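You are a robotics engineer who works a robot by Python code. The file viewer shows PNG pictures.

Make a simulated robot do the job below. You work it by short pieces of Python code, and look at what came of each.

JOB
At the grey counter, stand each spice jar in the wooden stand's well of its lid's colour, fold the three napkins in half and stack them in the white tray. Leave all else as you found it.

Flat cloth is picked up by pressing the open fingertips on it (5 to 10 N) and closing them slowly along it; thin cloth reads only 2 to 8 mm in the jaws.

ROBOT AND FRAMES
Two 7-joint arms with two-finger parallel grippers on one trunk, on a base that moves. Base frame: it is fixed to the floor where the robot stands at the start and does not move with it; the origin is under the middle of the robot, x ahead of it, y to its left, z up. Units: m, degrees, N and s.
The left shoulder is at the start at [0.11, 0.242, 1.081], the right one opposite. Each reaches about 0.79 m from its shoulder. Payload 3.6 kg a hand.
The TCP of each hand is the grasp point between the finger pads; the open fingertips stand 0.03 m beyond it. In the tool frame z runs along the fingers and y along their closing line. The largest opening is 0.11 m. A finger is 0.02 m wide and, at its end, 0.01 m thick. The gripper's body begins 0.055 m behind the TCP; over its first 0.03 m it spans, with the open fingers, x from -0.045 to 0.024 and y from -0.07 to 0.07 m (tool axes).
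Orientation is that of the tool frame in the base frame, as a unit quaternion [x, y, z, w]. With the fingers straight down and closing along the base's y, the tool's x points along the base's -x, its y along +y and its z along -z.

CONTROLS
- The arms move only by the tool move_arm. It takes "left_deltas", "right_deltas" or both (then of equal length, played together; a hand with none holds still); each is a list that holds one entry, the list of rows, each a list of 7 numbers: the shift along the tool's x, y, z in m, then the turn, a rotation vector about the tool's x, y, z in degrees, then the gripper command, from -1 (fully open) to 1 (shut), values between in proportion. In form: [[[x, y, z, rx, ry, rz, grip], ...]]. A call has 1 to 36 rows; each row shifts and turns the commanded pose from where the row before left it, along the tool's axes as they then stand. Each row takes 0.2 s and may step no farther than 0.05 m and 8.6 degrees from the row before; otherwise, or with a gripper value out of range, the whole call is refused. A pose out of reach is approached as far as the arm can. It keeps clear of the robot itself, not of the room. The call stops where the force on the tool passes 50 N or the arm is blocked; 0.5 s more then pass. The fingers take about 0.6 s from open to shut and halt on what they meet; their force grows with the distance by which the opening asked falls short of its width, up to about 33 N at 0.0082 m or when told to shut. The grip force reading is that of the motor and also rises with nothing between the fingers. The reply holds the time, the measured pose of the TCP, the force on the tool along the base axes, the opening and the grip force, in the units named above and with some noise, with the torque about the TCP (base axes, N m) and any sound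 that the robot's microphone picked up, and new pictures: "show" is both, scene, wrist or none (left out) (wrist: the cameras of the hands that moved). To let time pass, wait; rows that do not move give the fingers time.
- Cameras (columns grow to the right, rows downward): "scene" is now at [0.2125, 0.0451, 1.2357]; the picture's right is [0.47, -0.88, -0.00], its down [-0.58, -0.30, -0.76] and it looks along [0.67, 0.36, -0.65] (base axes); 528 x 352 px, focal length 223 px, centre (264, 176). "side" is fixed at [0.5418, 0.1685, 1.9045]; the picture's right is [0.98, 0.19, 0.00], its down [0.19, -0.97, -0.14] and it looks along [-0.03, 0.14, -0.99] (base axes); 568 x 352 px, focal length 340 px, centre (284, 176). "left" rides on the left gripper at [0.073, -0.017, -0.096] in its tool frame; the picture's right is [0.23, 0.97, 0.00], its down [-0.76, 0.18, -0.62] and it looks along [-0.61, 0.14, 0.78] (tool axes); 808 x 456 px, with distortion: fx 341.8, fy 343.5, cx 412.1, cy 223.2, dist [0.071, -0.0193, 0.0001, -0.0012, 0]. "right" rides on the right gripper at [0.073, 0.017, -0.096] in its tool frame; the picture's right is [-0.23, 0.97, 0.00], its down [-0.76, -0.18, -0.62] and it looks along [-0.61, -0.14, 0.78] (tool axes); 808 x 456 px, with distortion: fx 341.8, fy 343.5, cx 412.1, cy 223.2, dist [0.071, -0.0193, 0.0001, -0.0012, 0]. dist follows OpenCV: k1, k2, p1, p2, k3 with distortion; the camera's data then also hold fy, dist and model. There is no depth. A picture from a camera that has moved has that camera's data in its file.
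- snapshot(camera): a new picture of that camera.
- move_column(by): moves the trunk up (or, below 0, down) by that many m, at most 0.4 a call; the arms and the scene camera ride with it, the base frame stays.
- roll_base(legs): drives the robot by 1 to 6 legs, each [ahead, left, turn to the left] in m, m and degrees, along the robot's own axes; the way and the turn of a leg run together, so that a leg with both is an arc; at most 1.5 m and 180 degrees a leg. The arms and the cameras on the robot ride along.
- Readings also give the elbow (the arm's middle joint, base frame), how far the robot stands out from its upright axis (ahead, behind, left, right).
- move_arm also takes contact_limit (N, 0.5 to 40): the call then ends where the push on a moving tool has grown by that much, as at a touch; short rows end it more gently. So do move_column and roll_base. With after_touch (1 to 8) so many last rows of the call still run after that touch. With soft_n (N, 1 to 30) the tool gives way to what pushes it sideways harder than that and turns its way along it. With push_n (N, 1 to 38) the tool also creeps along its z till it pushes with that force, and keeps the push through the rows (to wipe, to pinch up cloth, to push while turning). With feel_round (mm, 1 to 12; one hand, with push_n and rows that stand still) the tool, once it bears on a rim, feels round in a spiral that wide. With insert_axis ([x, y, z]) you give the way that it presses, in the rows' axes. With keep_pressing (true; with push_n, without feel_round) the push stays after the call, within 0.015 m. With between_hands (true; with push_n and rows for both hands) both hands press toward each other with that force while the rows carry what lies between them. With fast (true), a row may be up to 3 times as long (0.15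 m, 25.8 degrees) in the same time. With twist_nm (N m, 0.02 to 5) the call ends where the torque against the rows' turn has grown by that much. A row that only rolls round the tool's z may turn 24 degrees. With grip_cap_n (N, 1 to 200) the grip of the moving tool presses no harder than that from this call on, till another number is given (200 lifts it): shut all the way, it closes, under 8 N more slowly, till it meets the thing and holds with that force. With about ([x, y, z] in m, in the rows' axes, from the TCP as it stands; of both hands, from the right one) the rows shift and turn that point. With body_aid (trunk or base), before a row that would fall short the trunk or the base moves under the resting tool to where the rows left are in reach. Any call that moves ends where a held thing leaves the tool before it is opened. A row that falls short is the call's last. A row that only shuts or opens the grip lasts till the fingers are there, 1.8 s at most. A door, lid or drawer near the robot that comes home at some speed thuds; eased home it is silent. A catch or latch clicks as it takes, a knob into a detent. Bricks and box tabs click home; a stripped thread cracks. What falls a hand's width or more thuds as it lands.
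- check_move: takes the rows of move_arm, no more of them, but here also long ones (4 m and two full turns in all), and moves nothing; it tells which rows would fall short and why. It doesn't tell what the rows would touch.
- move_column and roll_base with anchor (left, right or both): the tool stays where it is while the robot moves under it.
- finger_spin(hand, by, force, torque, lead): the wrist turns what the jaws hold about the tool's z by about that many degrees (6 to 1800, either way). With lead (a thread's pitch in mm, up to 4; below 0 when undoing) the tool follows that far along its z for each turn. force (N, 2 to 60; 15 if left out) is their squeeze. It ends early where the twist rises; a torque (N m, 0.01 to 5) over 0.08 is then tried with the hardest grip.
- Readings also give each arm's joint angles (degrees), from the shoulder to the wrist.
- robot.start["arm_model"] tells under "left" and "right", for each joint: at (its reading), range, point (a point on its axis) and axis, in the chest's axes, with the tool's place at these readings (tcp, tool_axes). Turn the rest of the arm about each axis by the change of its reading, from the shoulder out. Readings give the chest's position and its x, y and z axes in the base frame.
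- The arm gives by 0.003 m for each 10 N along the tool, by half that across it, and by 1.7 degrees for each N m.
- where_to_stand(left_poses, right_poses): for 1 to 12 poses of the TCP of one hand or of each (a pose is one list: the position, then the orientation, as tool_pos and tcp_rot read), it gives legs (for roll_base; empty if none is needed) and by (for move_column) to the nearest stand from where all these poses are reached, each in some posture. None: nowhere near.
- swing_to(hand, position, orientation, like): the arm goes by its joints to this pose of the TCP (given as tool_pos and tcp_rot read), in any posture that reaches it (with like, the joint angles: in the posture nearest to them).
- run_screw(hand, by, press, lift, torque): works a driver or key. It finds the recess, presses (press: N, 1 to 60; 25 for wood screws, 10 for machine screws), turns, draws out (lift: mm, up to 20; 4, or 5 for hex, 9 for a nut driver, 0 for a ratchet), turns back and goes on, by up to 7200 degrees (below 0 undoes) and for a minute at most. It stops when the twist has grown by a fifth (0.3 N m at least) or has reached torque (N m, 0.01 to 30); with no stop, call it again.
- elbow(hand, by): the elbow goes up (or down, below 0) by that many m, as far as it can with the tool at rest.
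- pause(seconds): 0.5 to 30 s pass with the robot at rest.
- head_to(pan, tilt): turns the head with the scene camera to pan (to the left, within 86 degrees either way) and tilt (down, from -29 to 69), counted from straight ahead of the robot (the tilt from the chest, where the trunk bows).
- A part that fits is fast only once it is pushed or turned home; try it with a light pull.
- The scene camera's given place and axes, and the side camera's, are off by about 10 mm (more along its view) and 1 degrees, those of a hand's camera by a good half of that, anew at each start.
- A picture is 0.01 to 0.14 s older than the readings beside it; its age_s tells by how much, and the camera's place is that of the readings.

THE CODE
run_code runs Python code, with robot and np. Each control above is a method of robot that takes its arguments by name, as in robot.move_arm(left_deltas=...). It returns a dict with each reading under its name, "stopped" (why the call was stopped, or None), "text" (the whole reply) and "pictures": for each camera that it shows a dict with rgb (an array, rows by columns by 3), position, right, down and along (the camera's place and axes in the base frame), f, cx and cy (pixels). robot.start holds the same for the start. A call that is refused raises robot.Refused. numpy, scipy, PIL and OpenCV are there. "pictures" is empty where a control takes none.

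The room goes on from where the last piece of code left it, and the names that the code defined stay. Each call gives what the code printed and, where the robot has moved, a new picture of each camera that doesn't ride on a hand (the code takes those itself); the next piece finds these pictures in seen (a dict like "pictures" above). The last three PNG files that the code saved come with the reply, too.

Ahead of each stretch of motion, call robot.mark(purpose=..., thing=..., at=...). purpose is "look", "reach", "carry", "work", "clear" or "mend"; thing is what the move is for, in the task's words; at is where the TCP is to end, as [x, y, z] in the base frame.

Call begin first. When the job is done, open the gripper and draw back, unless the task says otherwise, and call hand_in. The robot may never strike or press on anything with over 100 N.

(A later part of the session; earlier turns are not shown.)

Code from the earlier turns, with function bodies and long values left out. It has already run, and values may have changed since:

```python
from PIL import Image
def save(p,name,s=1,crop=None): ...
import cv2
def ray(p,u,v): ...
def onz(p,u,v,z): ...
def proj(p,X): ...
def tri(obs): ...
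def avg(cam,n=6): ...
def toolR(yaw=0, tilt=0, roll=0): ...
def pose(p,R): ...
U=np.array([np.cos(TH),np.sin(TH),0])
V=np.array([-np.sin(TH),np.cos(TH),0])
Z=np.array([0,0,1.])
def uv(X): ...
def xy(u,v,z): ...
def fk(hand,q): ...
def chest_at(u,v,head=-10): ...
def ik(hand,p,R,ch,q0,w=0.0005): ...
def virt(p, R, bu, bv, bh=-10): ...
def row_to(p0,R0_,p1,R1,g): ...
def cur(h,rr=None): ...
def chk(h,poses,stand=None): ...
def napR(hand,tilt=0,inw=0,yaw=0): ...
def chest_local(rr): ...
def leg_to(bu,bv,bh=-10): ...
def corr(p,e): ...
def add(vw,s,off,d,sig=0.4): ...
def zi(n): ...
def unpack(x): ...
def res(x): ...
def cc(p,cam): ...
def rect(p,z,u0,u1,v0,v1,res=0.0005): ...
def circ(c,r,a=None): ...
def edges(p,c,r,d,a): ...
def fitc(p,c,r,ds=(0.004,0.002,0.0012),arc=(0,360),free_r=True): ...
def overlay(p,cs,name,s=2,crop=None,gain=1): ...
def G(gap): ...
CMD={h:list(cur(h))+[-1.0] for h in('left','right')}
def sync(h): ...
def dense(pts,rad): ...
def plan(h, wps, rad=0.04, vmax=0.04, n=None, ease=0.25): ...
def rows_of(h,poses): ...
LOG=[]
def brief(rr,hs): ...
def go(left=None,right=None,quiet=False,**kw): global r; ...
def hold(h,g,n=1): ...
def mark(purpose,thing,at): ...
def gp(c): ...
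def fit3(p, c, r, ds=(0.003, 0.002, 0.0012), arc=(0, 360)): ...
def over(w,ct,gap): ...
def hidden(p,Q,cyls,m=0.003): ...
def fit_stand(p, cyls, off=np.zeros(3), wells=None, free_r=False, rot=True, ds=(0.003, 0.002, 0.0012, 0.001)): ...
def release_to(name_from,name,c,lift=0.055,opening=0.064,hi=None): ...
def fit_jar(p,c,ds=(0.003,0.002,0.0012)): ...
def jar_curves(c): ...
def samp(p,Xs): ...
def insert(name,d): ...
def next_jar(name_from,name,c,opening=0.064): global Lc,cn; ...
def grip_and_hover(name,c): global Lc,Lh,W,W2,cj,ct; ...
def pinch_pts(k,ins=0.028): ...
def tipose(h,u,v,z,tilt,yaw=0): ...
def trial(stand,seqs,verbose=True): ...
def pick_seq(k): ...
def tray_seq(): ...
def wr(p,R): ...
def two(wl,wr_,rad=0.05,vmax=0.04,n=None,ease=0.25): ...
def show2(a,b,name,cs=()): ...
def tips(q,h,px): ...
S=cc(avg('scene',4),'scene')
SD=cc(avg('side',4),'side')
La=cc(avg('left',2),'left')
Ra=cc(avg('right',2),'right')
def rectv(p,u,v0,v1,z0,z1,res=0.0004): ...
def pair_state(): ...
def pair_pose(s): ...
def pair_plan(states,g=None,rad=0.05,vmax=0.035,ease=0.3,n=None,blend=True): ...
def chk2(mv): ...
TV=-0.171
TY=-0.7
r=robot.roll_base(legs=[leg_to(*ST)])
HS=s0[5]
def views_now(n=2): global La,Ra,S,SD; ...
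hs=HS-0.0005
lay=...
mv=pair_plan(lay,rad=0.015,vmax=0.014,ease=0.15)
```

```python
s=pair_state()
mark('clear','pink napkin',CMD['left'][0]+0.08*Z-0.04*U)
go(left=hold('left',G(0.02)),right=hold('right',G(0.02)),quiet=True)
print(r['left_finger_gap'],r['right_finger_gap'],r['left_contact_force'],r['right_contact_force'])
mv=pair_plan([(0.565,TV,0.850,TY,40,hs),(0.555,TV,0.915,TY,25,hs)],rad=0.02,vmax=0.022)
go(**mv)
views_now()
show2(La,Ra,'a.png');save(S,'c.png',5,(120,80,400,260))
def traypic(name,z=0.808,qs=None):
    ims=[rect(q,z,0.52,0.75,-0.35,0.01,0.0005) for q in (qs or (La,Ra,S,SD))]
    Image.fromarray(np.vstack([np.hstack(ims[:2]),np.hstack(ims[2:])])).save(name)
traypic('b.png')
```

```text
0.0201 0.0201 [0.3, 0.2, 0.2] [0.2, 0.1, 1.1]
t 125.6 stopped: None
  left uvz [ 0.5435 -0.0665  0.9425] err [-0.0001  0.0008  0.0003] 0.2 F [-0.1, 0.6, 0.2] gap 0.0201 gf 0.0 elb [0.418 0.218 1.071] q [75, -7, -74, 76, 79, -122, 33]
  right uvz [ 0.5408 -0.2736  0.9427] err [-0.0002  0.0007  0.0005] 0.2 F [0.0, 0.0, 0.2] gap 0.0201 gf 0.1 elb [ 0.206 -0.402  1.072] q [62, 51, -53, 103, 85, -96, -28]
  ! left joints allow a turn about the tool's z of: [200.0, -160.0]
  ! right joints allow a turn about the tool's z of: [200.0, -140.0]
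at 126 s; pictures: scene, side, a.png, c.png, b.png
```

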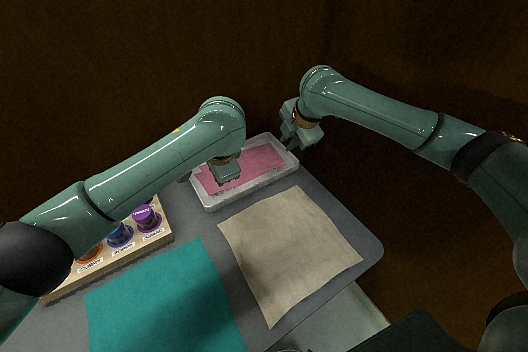

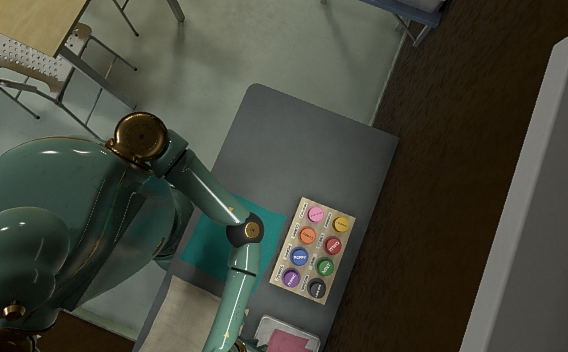

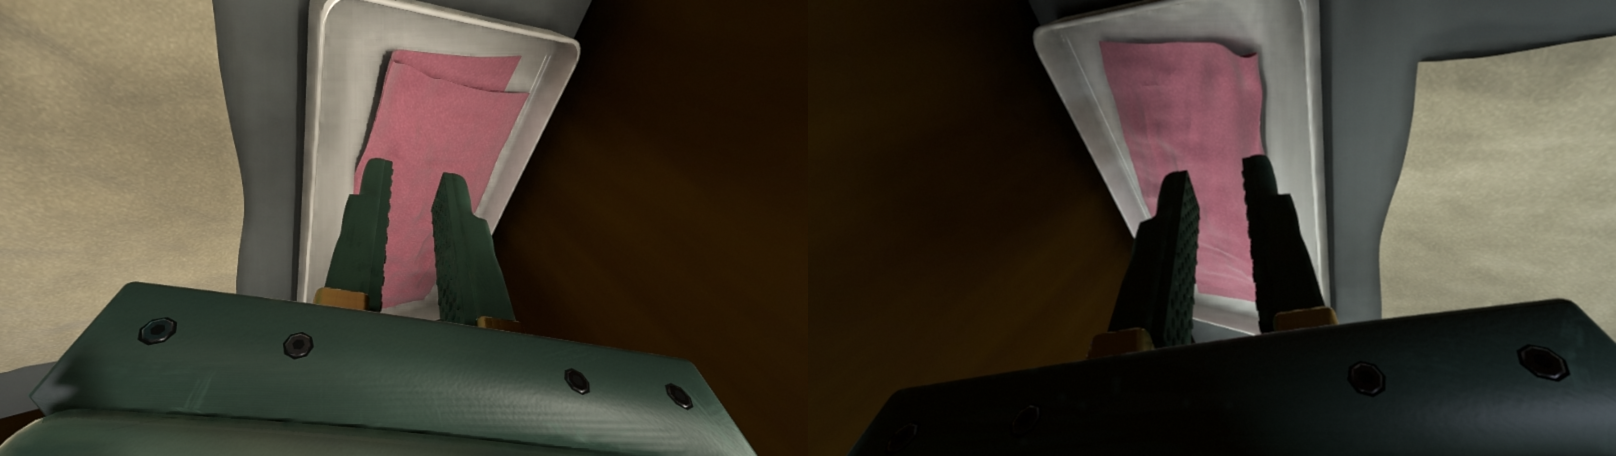

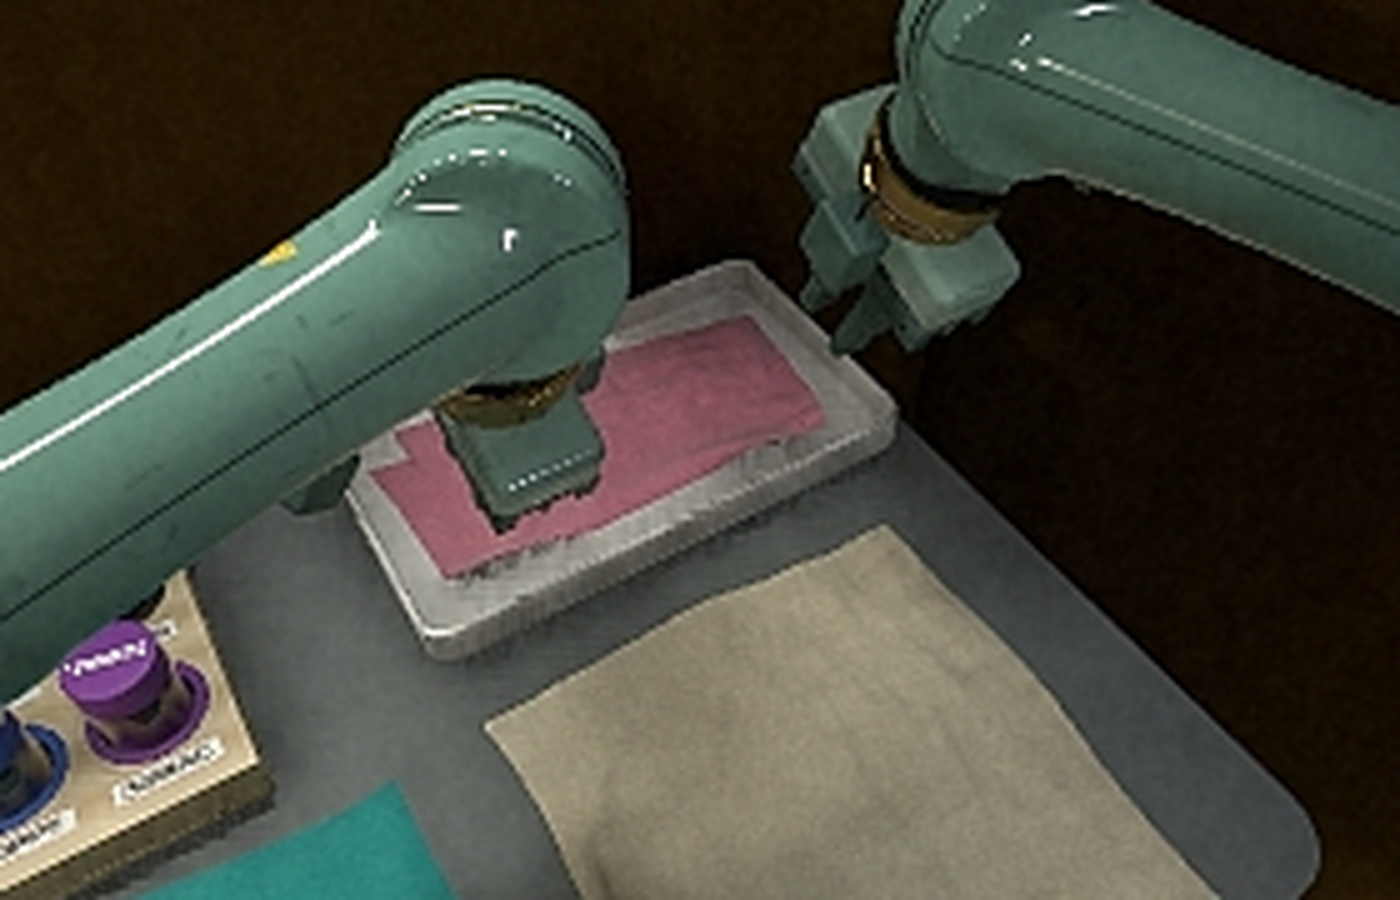

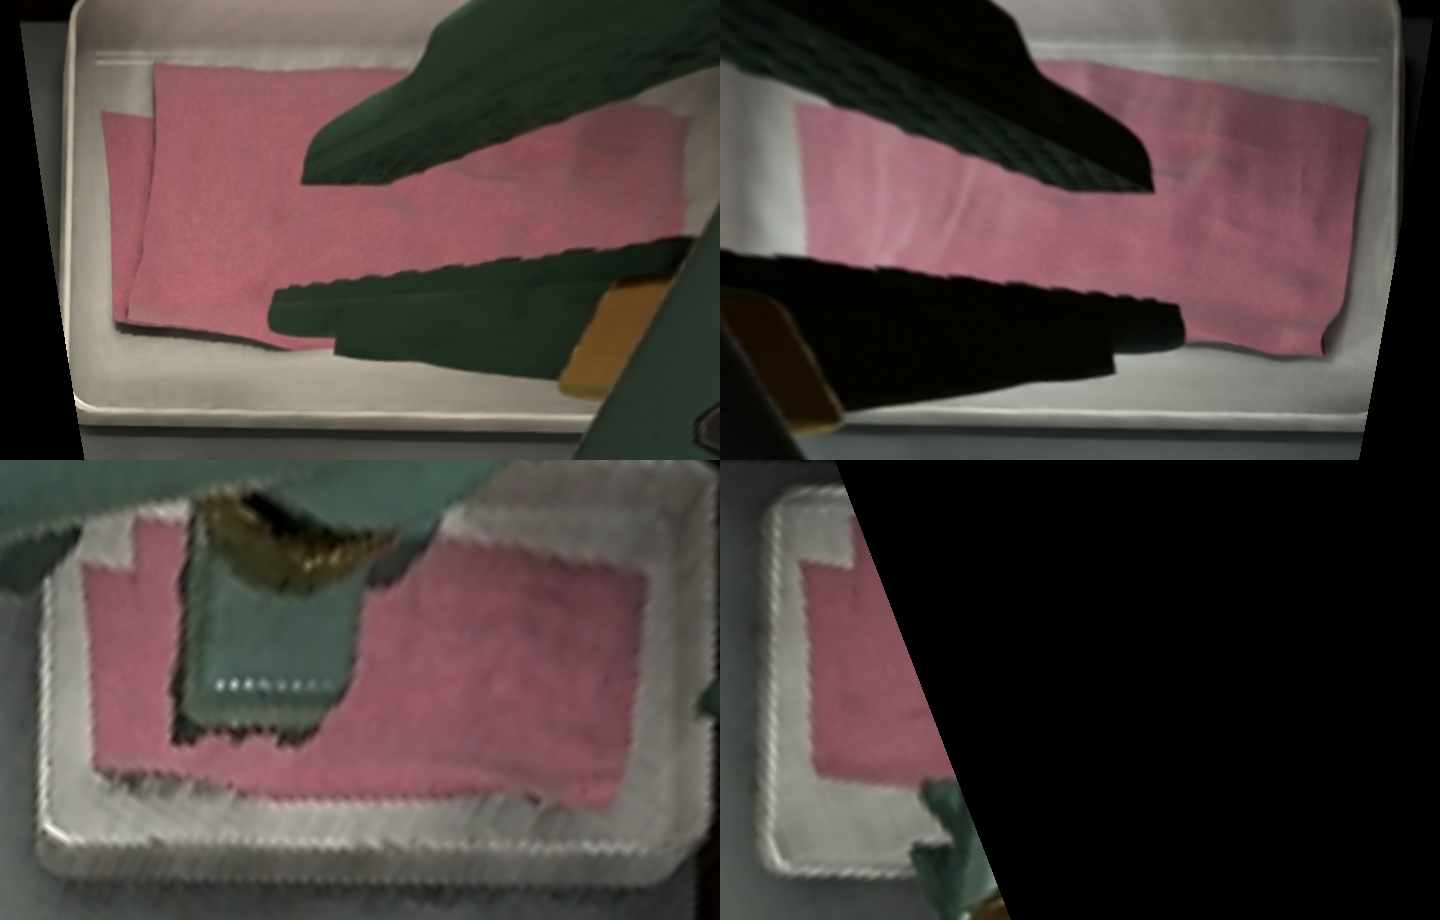

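```python
b4=[x for x in LOG if abs(x['time']-98.4)<0.05][0];af=[x for x in LOG if abs(x['time']-106.2)<0.05][0];hv=[x for x in LOG if abs(x['time']-94.7)<0.05][0]
ims=[]
for h,vv in(('left',(0.50,0.63)),('right',(0.32,0.45))):
    for x in(hv,b4,af):
        z=0.8045 if h=='left' else 0.808
        im=rect(cc(x['pictures'][h],h),z,0.22,0.53,vv[0],vv[1],0.0005)
        for uu in np.arange(0.24,0.53,0.02): 
            y=int((0.53-uu)/0.0005);cv2.line(im,(0,y),(8,y),(255,255,0),1)
        ims.append(im)
Image.fromarray(np.hstack(ims)).save('a.png')
for h,px in(('left',[(b4,15,25),(b4,732,198),(af,97,35),(af,692,213)]),('right',[(b4,72,207),(af,134,167),(af,751,76)])):
    for x,u,v in px: print(h,x['time'],uv(onz(cc(x['pictures'][h],h),u,v,0.8045 if h=='left' else 0.808)))
overlay(La,[],'b.png',5,(360,30,560,170),1.3);overlay(Ra,[],'c.png',5,(270,20,480,170),1.3)
```

```text
left 98.4 [0.242  0.6064 0.8045]
left 98.4 [0.5061 0.596  0.8045]
left 106.2 [0.2635 0.6084 0.8045]
left 106.2 [0.494  0.5853 0.8045]
right 98.4 [0.5039 0.3441 0.808 ]
right 106.2 [0.4674 0.3355 0.808 ]
right 106.2 [0.2546 0.3581 0.808 ]
at 126 s; pictures: a.png, b.png, c.png
```

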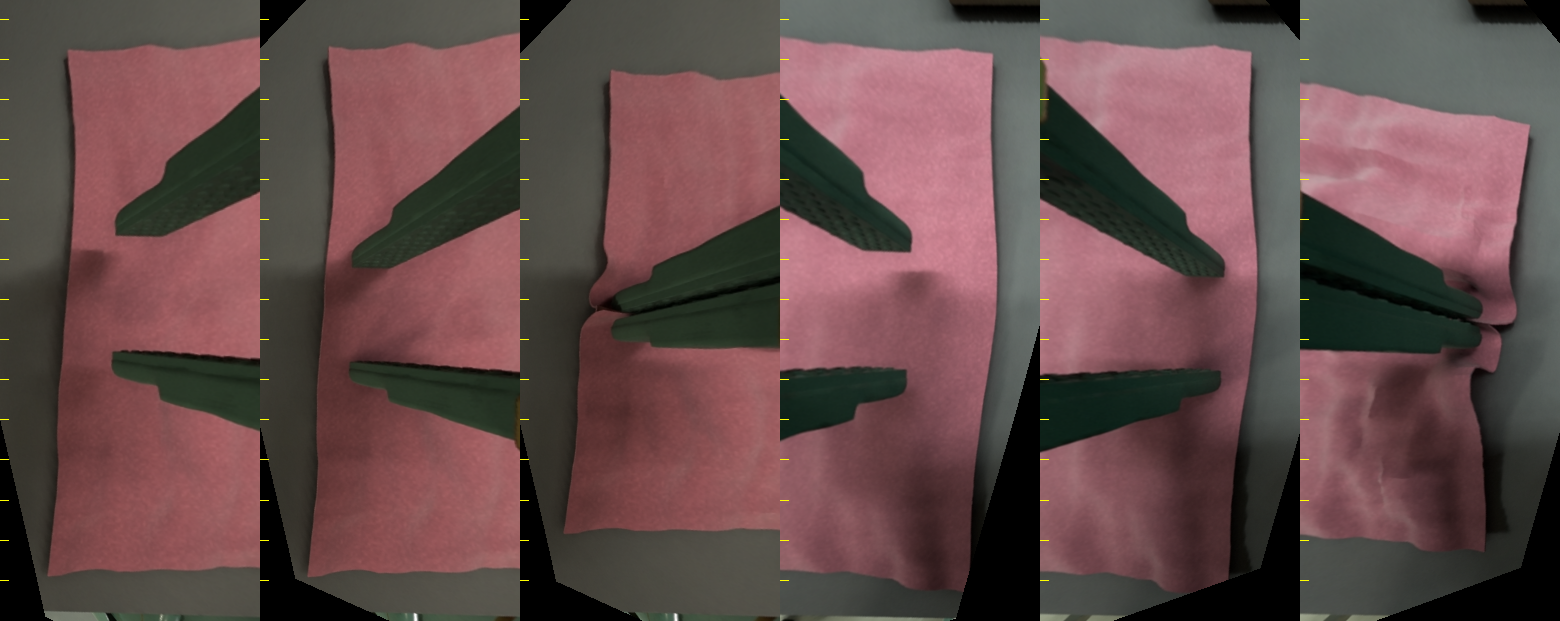

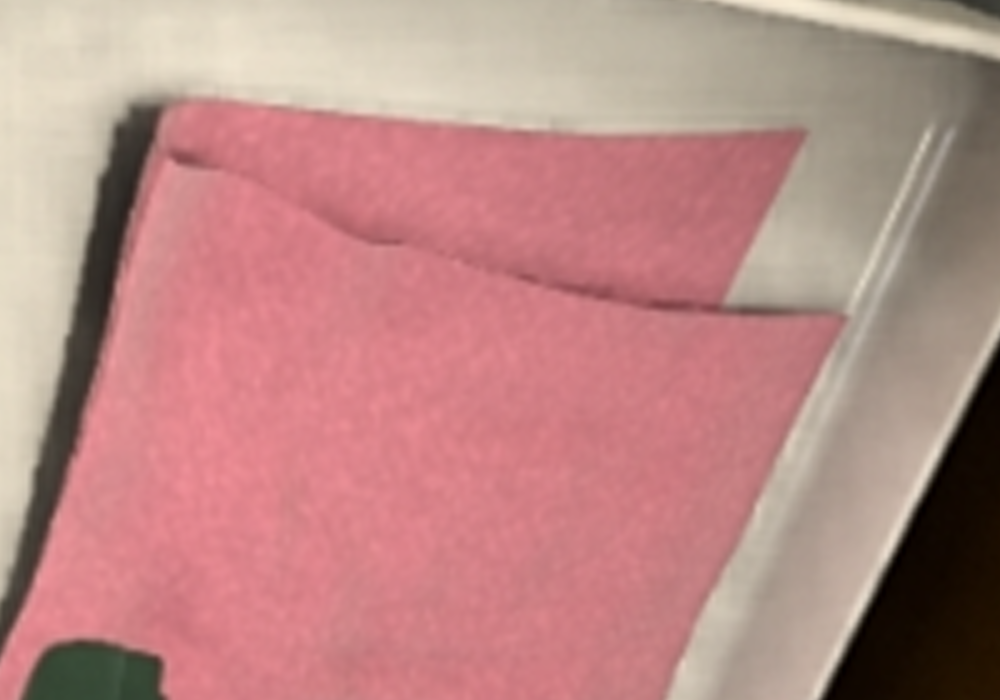

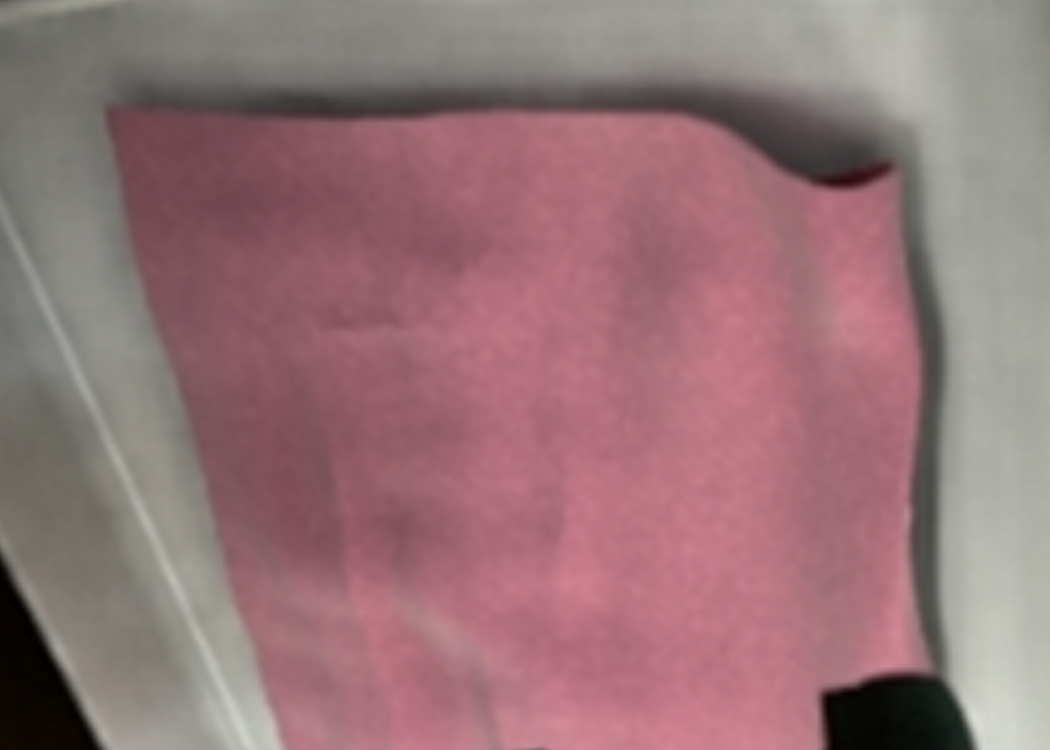

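```python
views_now(6)
save(S,'a.png',12,(185,135,305,215));save(SD,'b.png',16,(245,305,335,352))
for n,(u,v) in dict(fold_bot=(165,108),fold_top=(170,152),bot_corner=(807,129),top_corner=(848,316)).items():
    print(n,[uv(onz(La,360+u/5,30+v/5,z)).round(3).tolist() for z in(0.806,0.815,0.825)])
for n,(u,v) in dict(fold=(897,163),dip=(835,187),hump=(690,112),corner=(106,103)).items():
    print(n,[uv(onz(Ra,270+u/5,20+v/5,z)).round(3).tolist() for z in(0.806,0.815,0.825)])
```

```text
fold_bot [[0.591, -0.048, 0.806], [0.587, -0.046, 0.815], [0.582, -0.043, 0.825]]
fold_top [[0.592, -0.053, 0.806], [0.588, -0.051, 0.815], [0.583, -0.048, 0.825]]
bot_corner [[0.696, -0.041, 0.806], [0.688, -0.039, 0.815], [0.678, -0.036, 0.825]]
top_corner [[0.721, -0.067, 0.806], [0.711, -0.064, 0.815], [0.701, -0.061, 0.825]]
fold [[0.573, -0.292, 0.806], [0.569, -0.294, 0.815], [0.565, -0.296, 0.825]]
dip [[0.582, -0.29, 0.806], [0.578, -0.292, 0.815], [0.573, -0.295, 0.825]]
hump [[0.599, -0.301, 0.806], [0.595, -0.303, 0.815], [0.589, -0.305, 0.825]]
corner [[0.693, -0.314, 0.806], [0.684, -0.316, 0.815], [0.675, -0.317, 0.825]]
at 126 s; pictures: a.png, b.png
```

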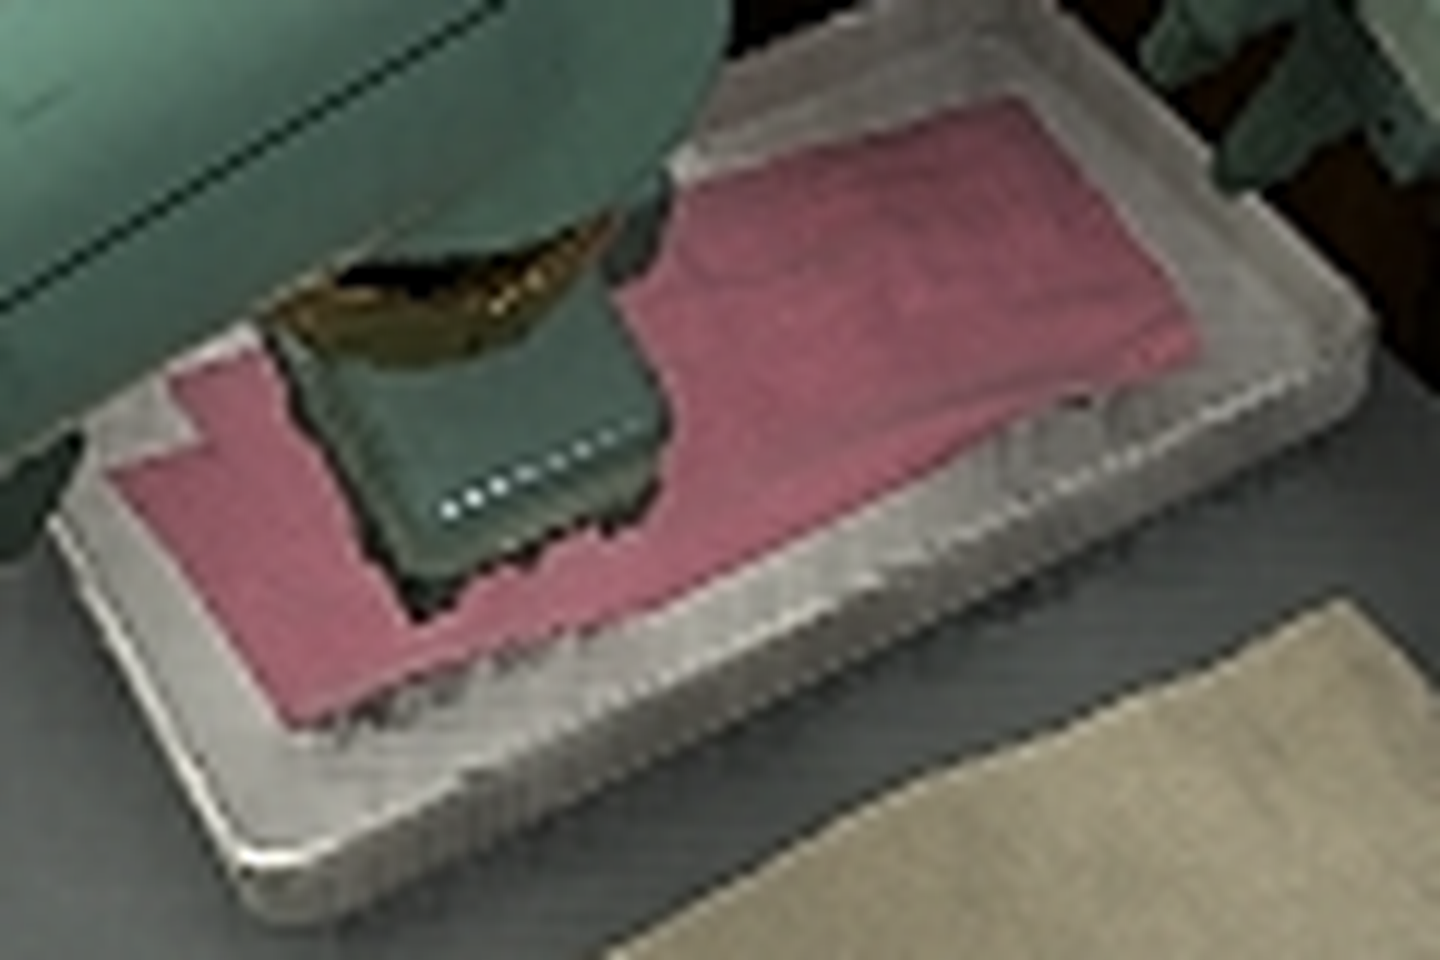

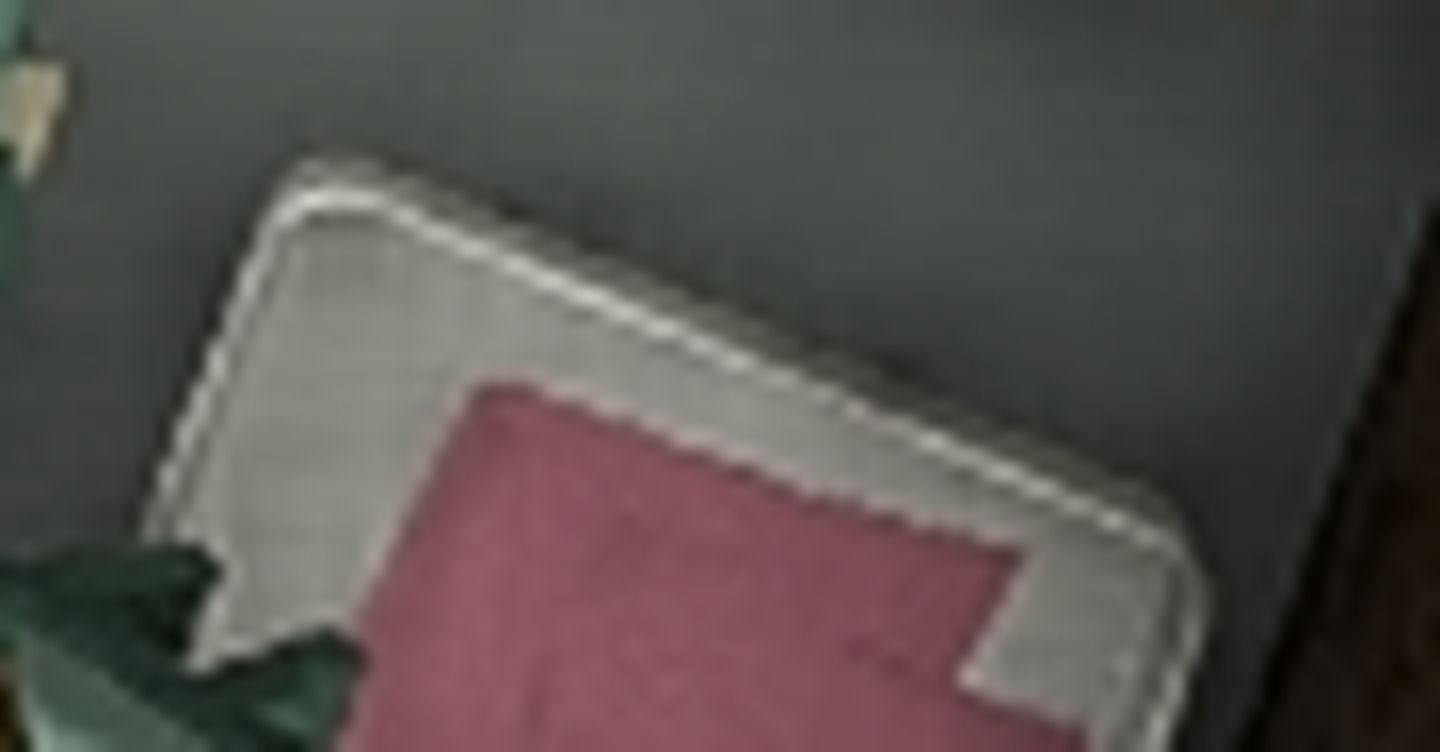

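```python
sp=lambda u,v:(S,185+u/12,135+v/12);dp_=lambda u,v:(SD,245+u/16,305+v/16);lp=lambda u,v:(La,360+u/5,30+v/5);rp=lambda u,v:(Ra,270+u/5,20+v/5)
for n,o in dict(fold_l=[sp(288,730),dp_(475,385),lp(165,108)],bot_l=[sp(102,472),dp_(1032,552),lp(807,129)],top_l=[sp(165,378),lp(848,316)],cross=[sp(207,440),dp_(962,680),lp(722,305)],top_r=[sp(1020,93),rp(106,103)],fold_r=[sp(1203,350),rp(897,163)]).items():
    a,e=tri(o);print(n,uv(a),e)
```

```text
fold_l [ 0.5892 -0.0394  0.815 ] [0.0042, 0.0029, 0.0069]
bot_l [ 0.702  -0.0344  0.8024] [0.0042, 0.0035, 0.0074]
top_l [ 0.6552 -0.0452  0.8704] [0.0019, 0.0019]
cross [ 0.6967 -0.0607  0.8042] [0.0031, 0.0042, 0.0071]
top_r [ 0.6922 -0.3145  0.8079] [0.0007, 0.0007]
fold_r [ 0.5717 -0.2928  0.8131] [0.0017, 0.0017]
at 126 s; pictures: none, as the robot has not moved
```

```python
Rm=napR('left',35)
def fing(u,v,z): # TCP for the lower finger's edge at (u,v,z), opening 0.02
    return xy(u+0.014,v+0.0045,z+0.0115)-0.03*Rm[:,2]
t=fing(0.635,-0.082,0.814)
mv=plan('left',[(t+0.03*Z,Rm,None),(t,None,None)],rad=0.03,vmax=0.03)
print(robot.check_move(left_deltas=[rows_of('left',mv)])['text'])
mark('mend','pink napkin',t-0.008*Z)
go(left=mv)
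ax=[float(x) for x in Rm.T@(-Z)]
try:
    go(left=hold('left',G(0.02),8),push_n=3,insert_axis=ax,show='wrist')
except robot.Refused as e: print('refused',e)
La=cc(avg('left',2),'left');save(La,'a.png',2)
```

```text
every row is in reach
t 127.2 stopped: None
  left uvz [ 0.6324 -0.0774  0.8504] err [0.0006 0.0001 0.0003] 0.1 F [0.1, 0.2, -0.1] gap 0.0201 gf 0.1 elb [0.392 0.175 1.063] q [73, -16, -82, 42, 52, -84, 11]
  ! left joints allow a turn about the tool's z of: [190.0, -180.0]
t 129.0 stopped: None
  left uvz [ 0.632  -0.0768  0.8427] err [ 0.0002  0.0007 -0.0074] 0.2 F [0.2, -0.2, 1.7] gap 0.0199 gf 0.1 elb [0.389 0.173 1.06 ] q [72, -16, -83, 40, 51, -82, 10]
  ! left joints allow a turn about the tool's z of: [190.0, -180.0]
at 129 s; pictures: scene, side, a.png
```

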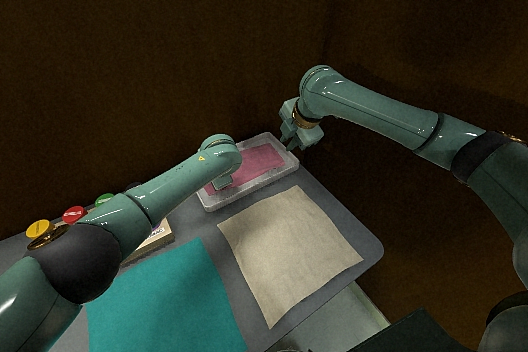

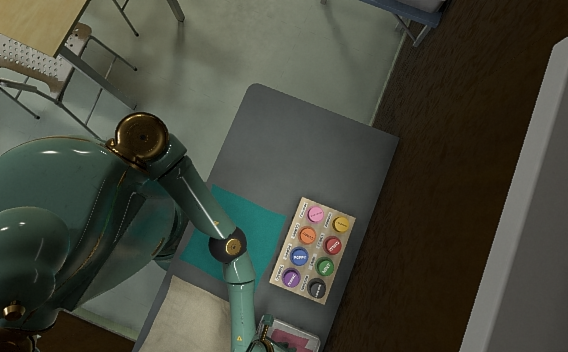

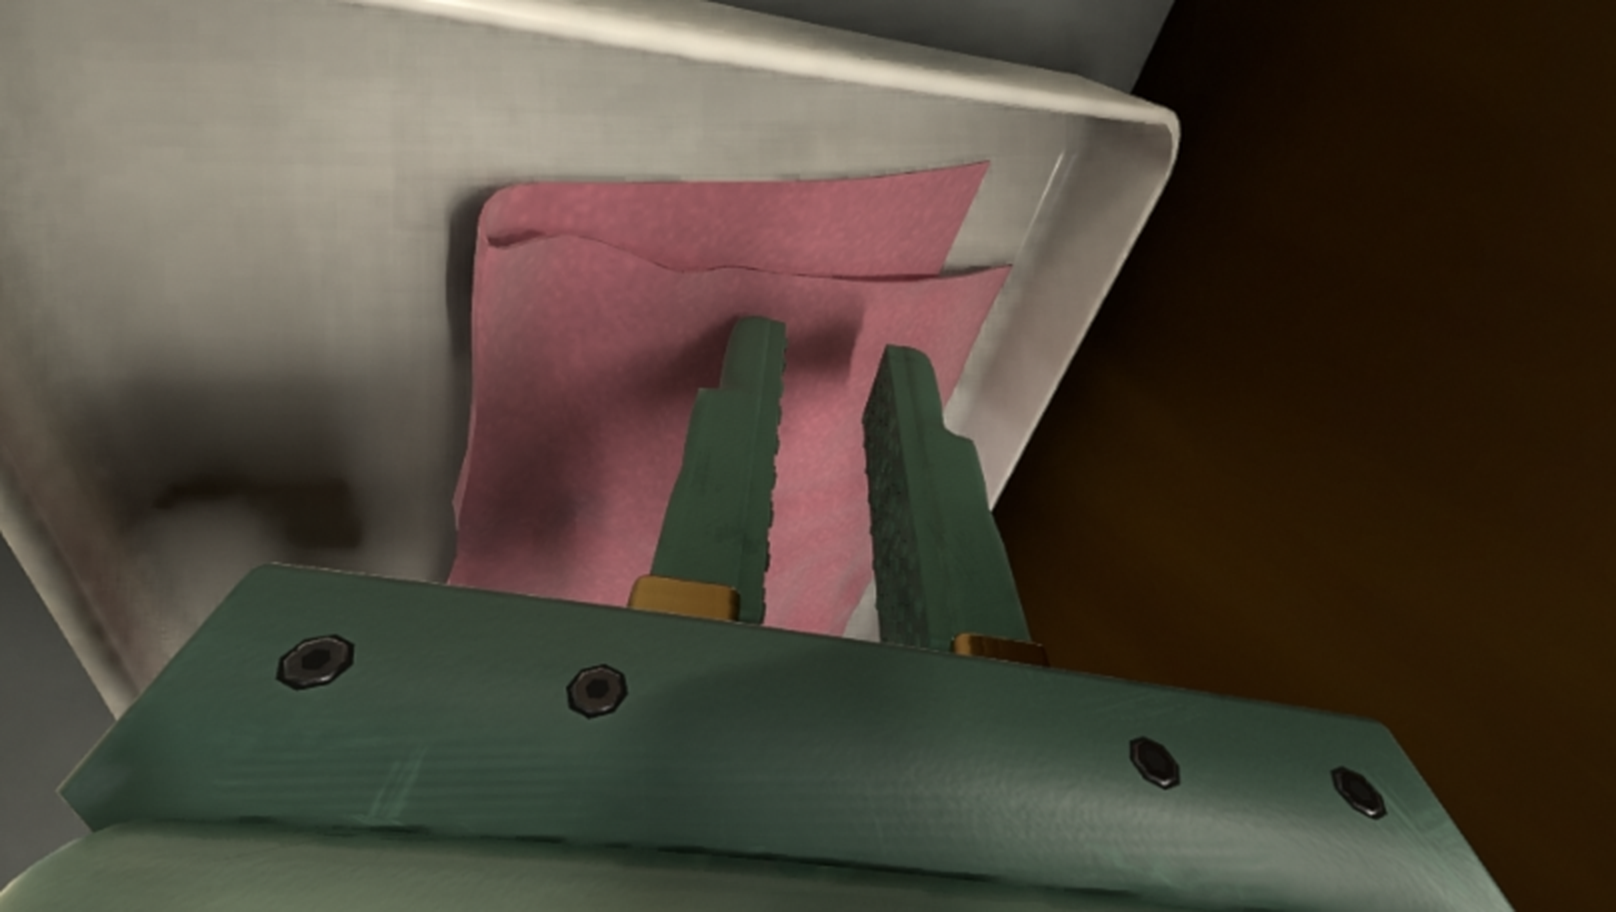

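```python
Lb=La
p0=CMD['left'][0];Rq=CMD['left'][1];d=-0.021*U+0.012*V
mark('mend','pink napkin',p0+d)
go(left=[(p0+d*k,Rq,G(0.02)) for k in(0.1,0.3,0.5,0.7,0.9,1.0)],push_n=2.5,insert_axis=ax)
views_now(2)
save(La,'a.png',2)
Image.fromarray(np.vstack([np.hstack([rect(q,0.807,0.54,0.75,-0.2,0.0,0.0005) for q in(Lb,La)]+[rect(Ra,0.807,0.54,0.75,-0.35,0.0,0.0005)])])).save('b.png')
```

```text
t 130.5 stopped: None
  left uvz [ 0.6107 -0.0648  0.8427] err [-0.0003 -0.      0.    ] 0.0 F [0.4, 0.1, 2.3] gap 0.0199 gf 0.1 elb [0.398 0.202 1.045] q [70, -10, -82, 54, 52, -90, 17]
  ! left joints allow a turn about the tool's z of: [200.0, -180.0]
at 131 s; pictures: scene, side, a.png, b.png
```

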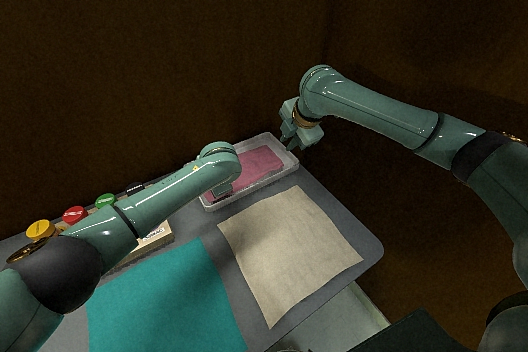

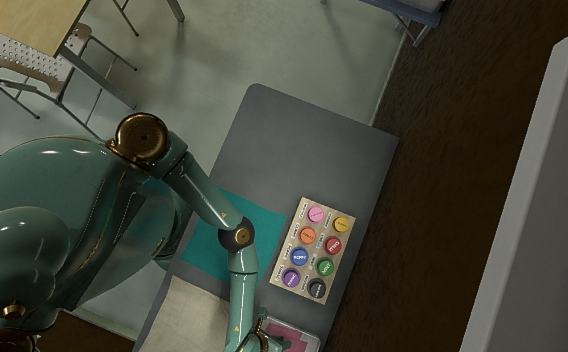

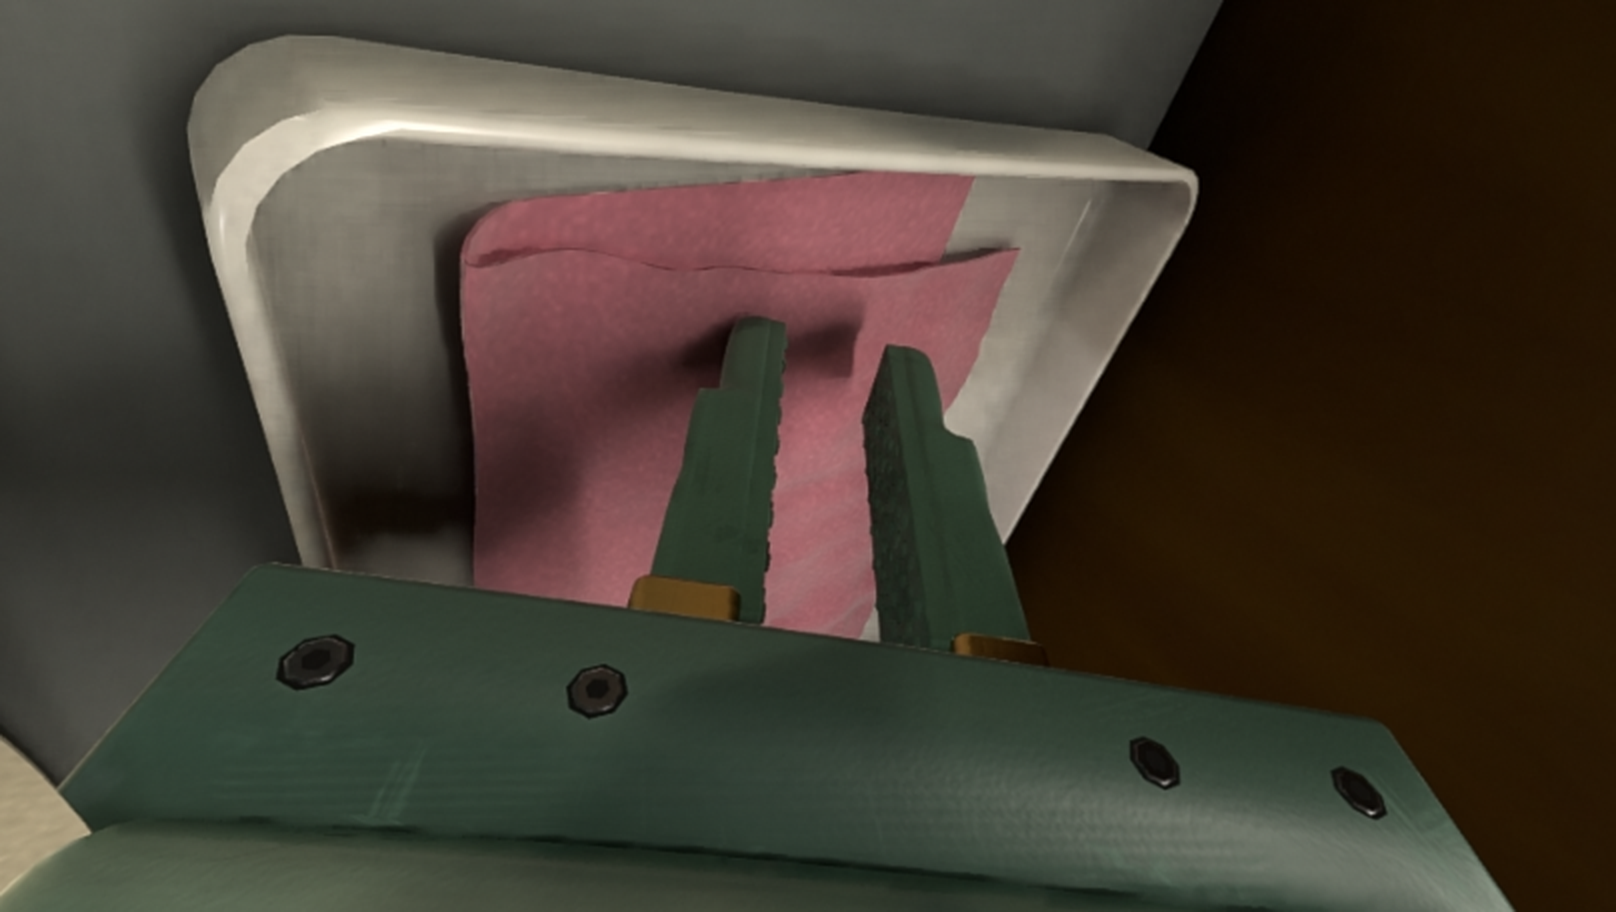

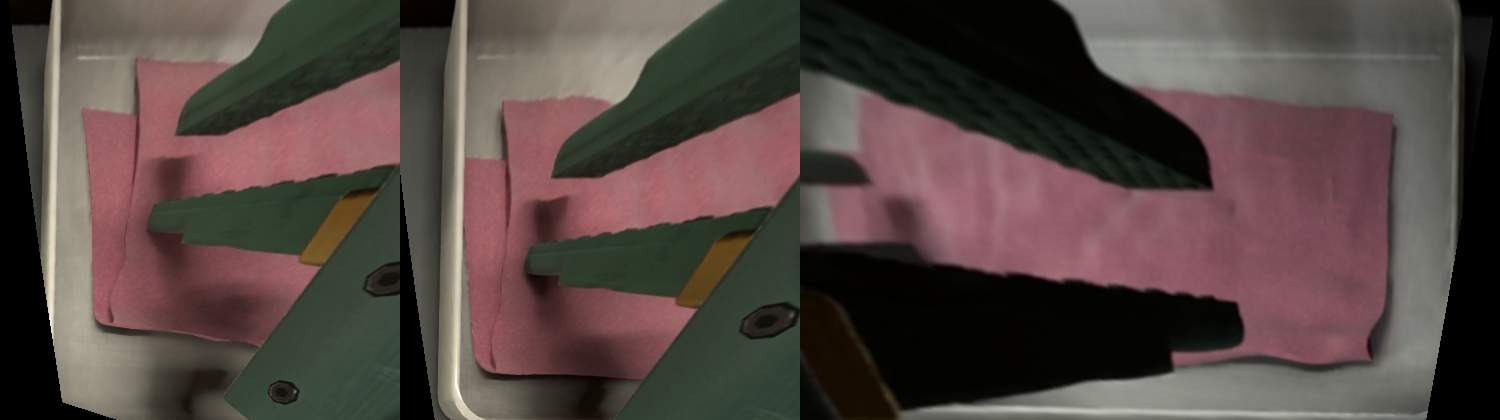

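```python
views_now(8)
im=np.asarray(Ra['rgb'],float)[20:200,270:480]
im=np.clip((im-im.min())/(im.max()-im.min())*255,0,255)
Image.fromarray(im.astype(np.uint8)).resize((1470,1260),Image.LANCZOS).save('a.png')
g=rect(Ra,0.807,0.55,0.73,-0.32,-0.14,0.0002).astype(float)[...,0]
g=cv2.GaussianBlur(g,(0,0),4);m=np.median(g[300:600,400:700])
Image.fromarray(np.clip((g-m)*6+128,0,255).astype(np.uint8)).save('b.png')
save(S,'c.png',12,(185,135,305,215))
```

```text
at 131 s; pictures: a.png, b.png, c.png
```

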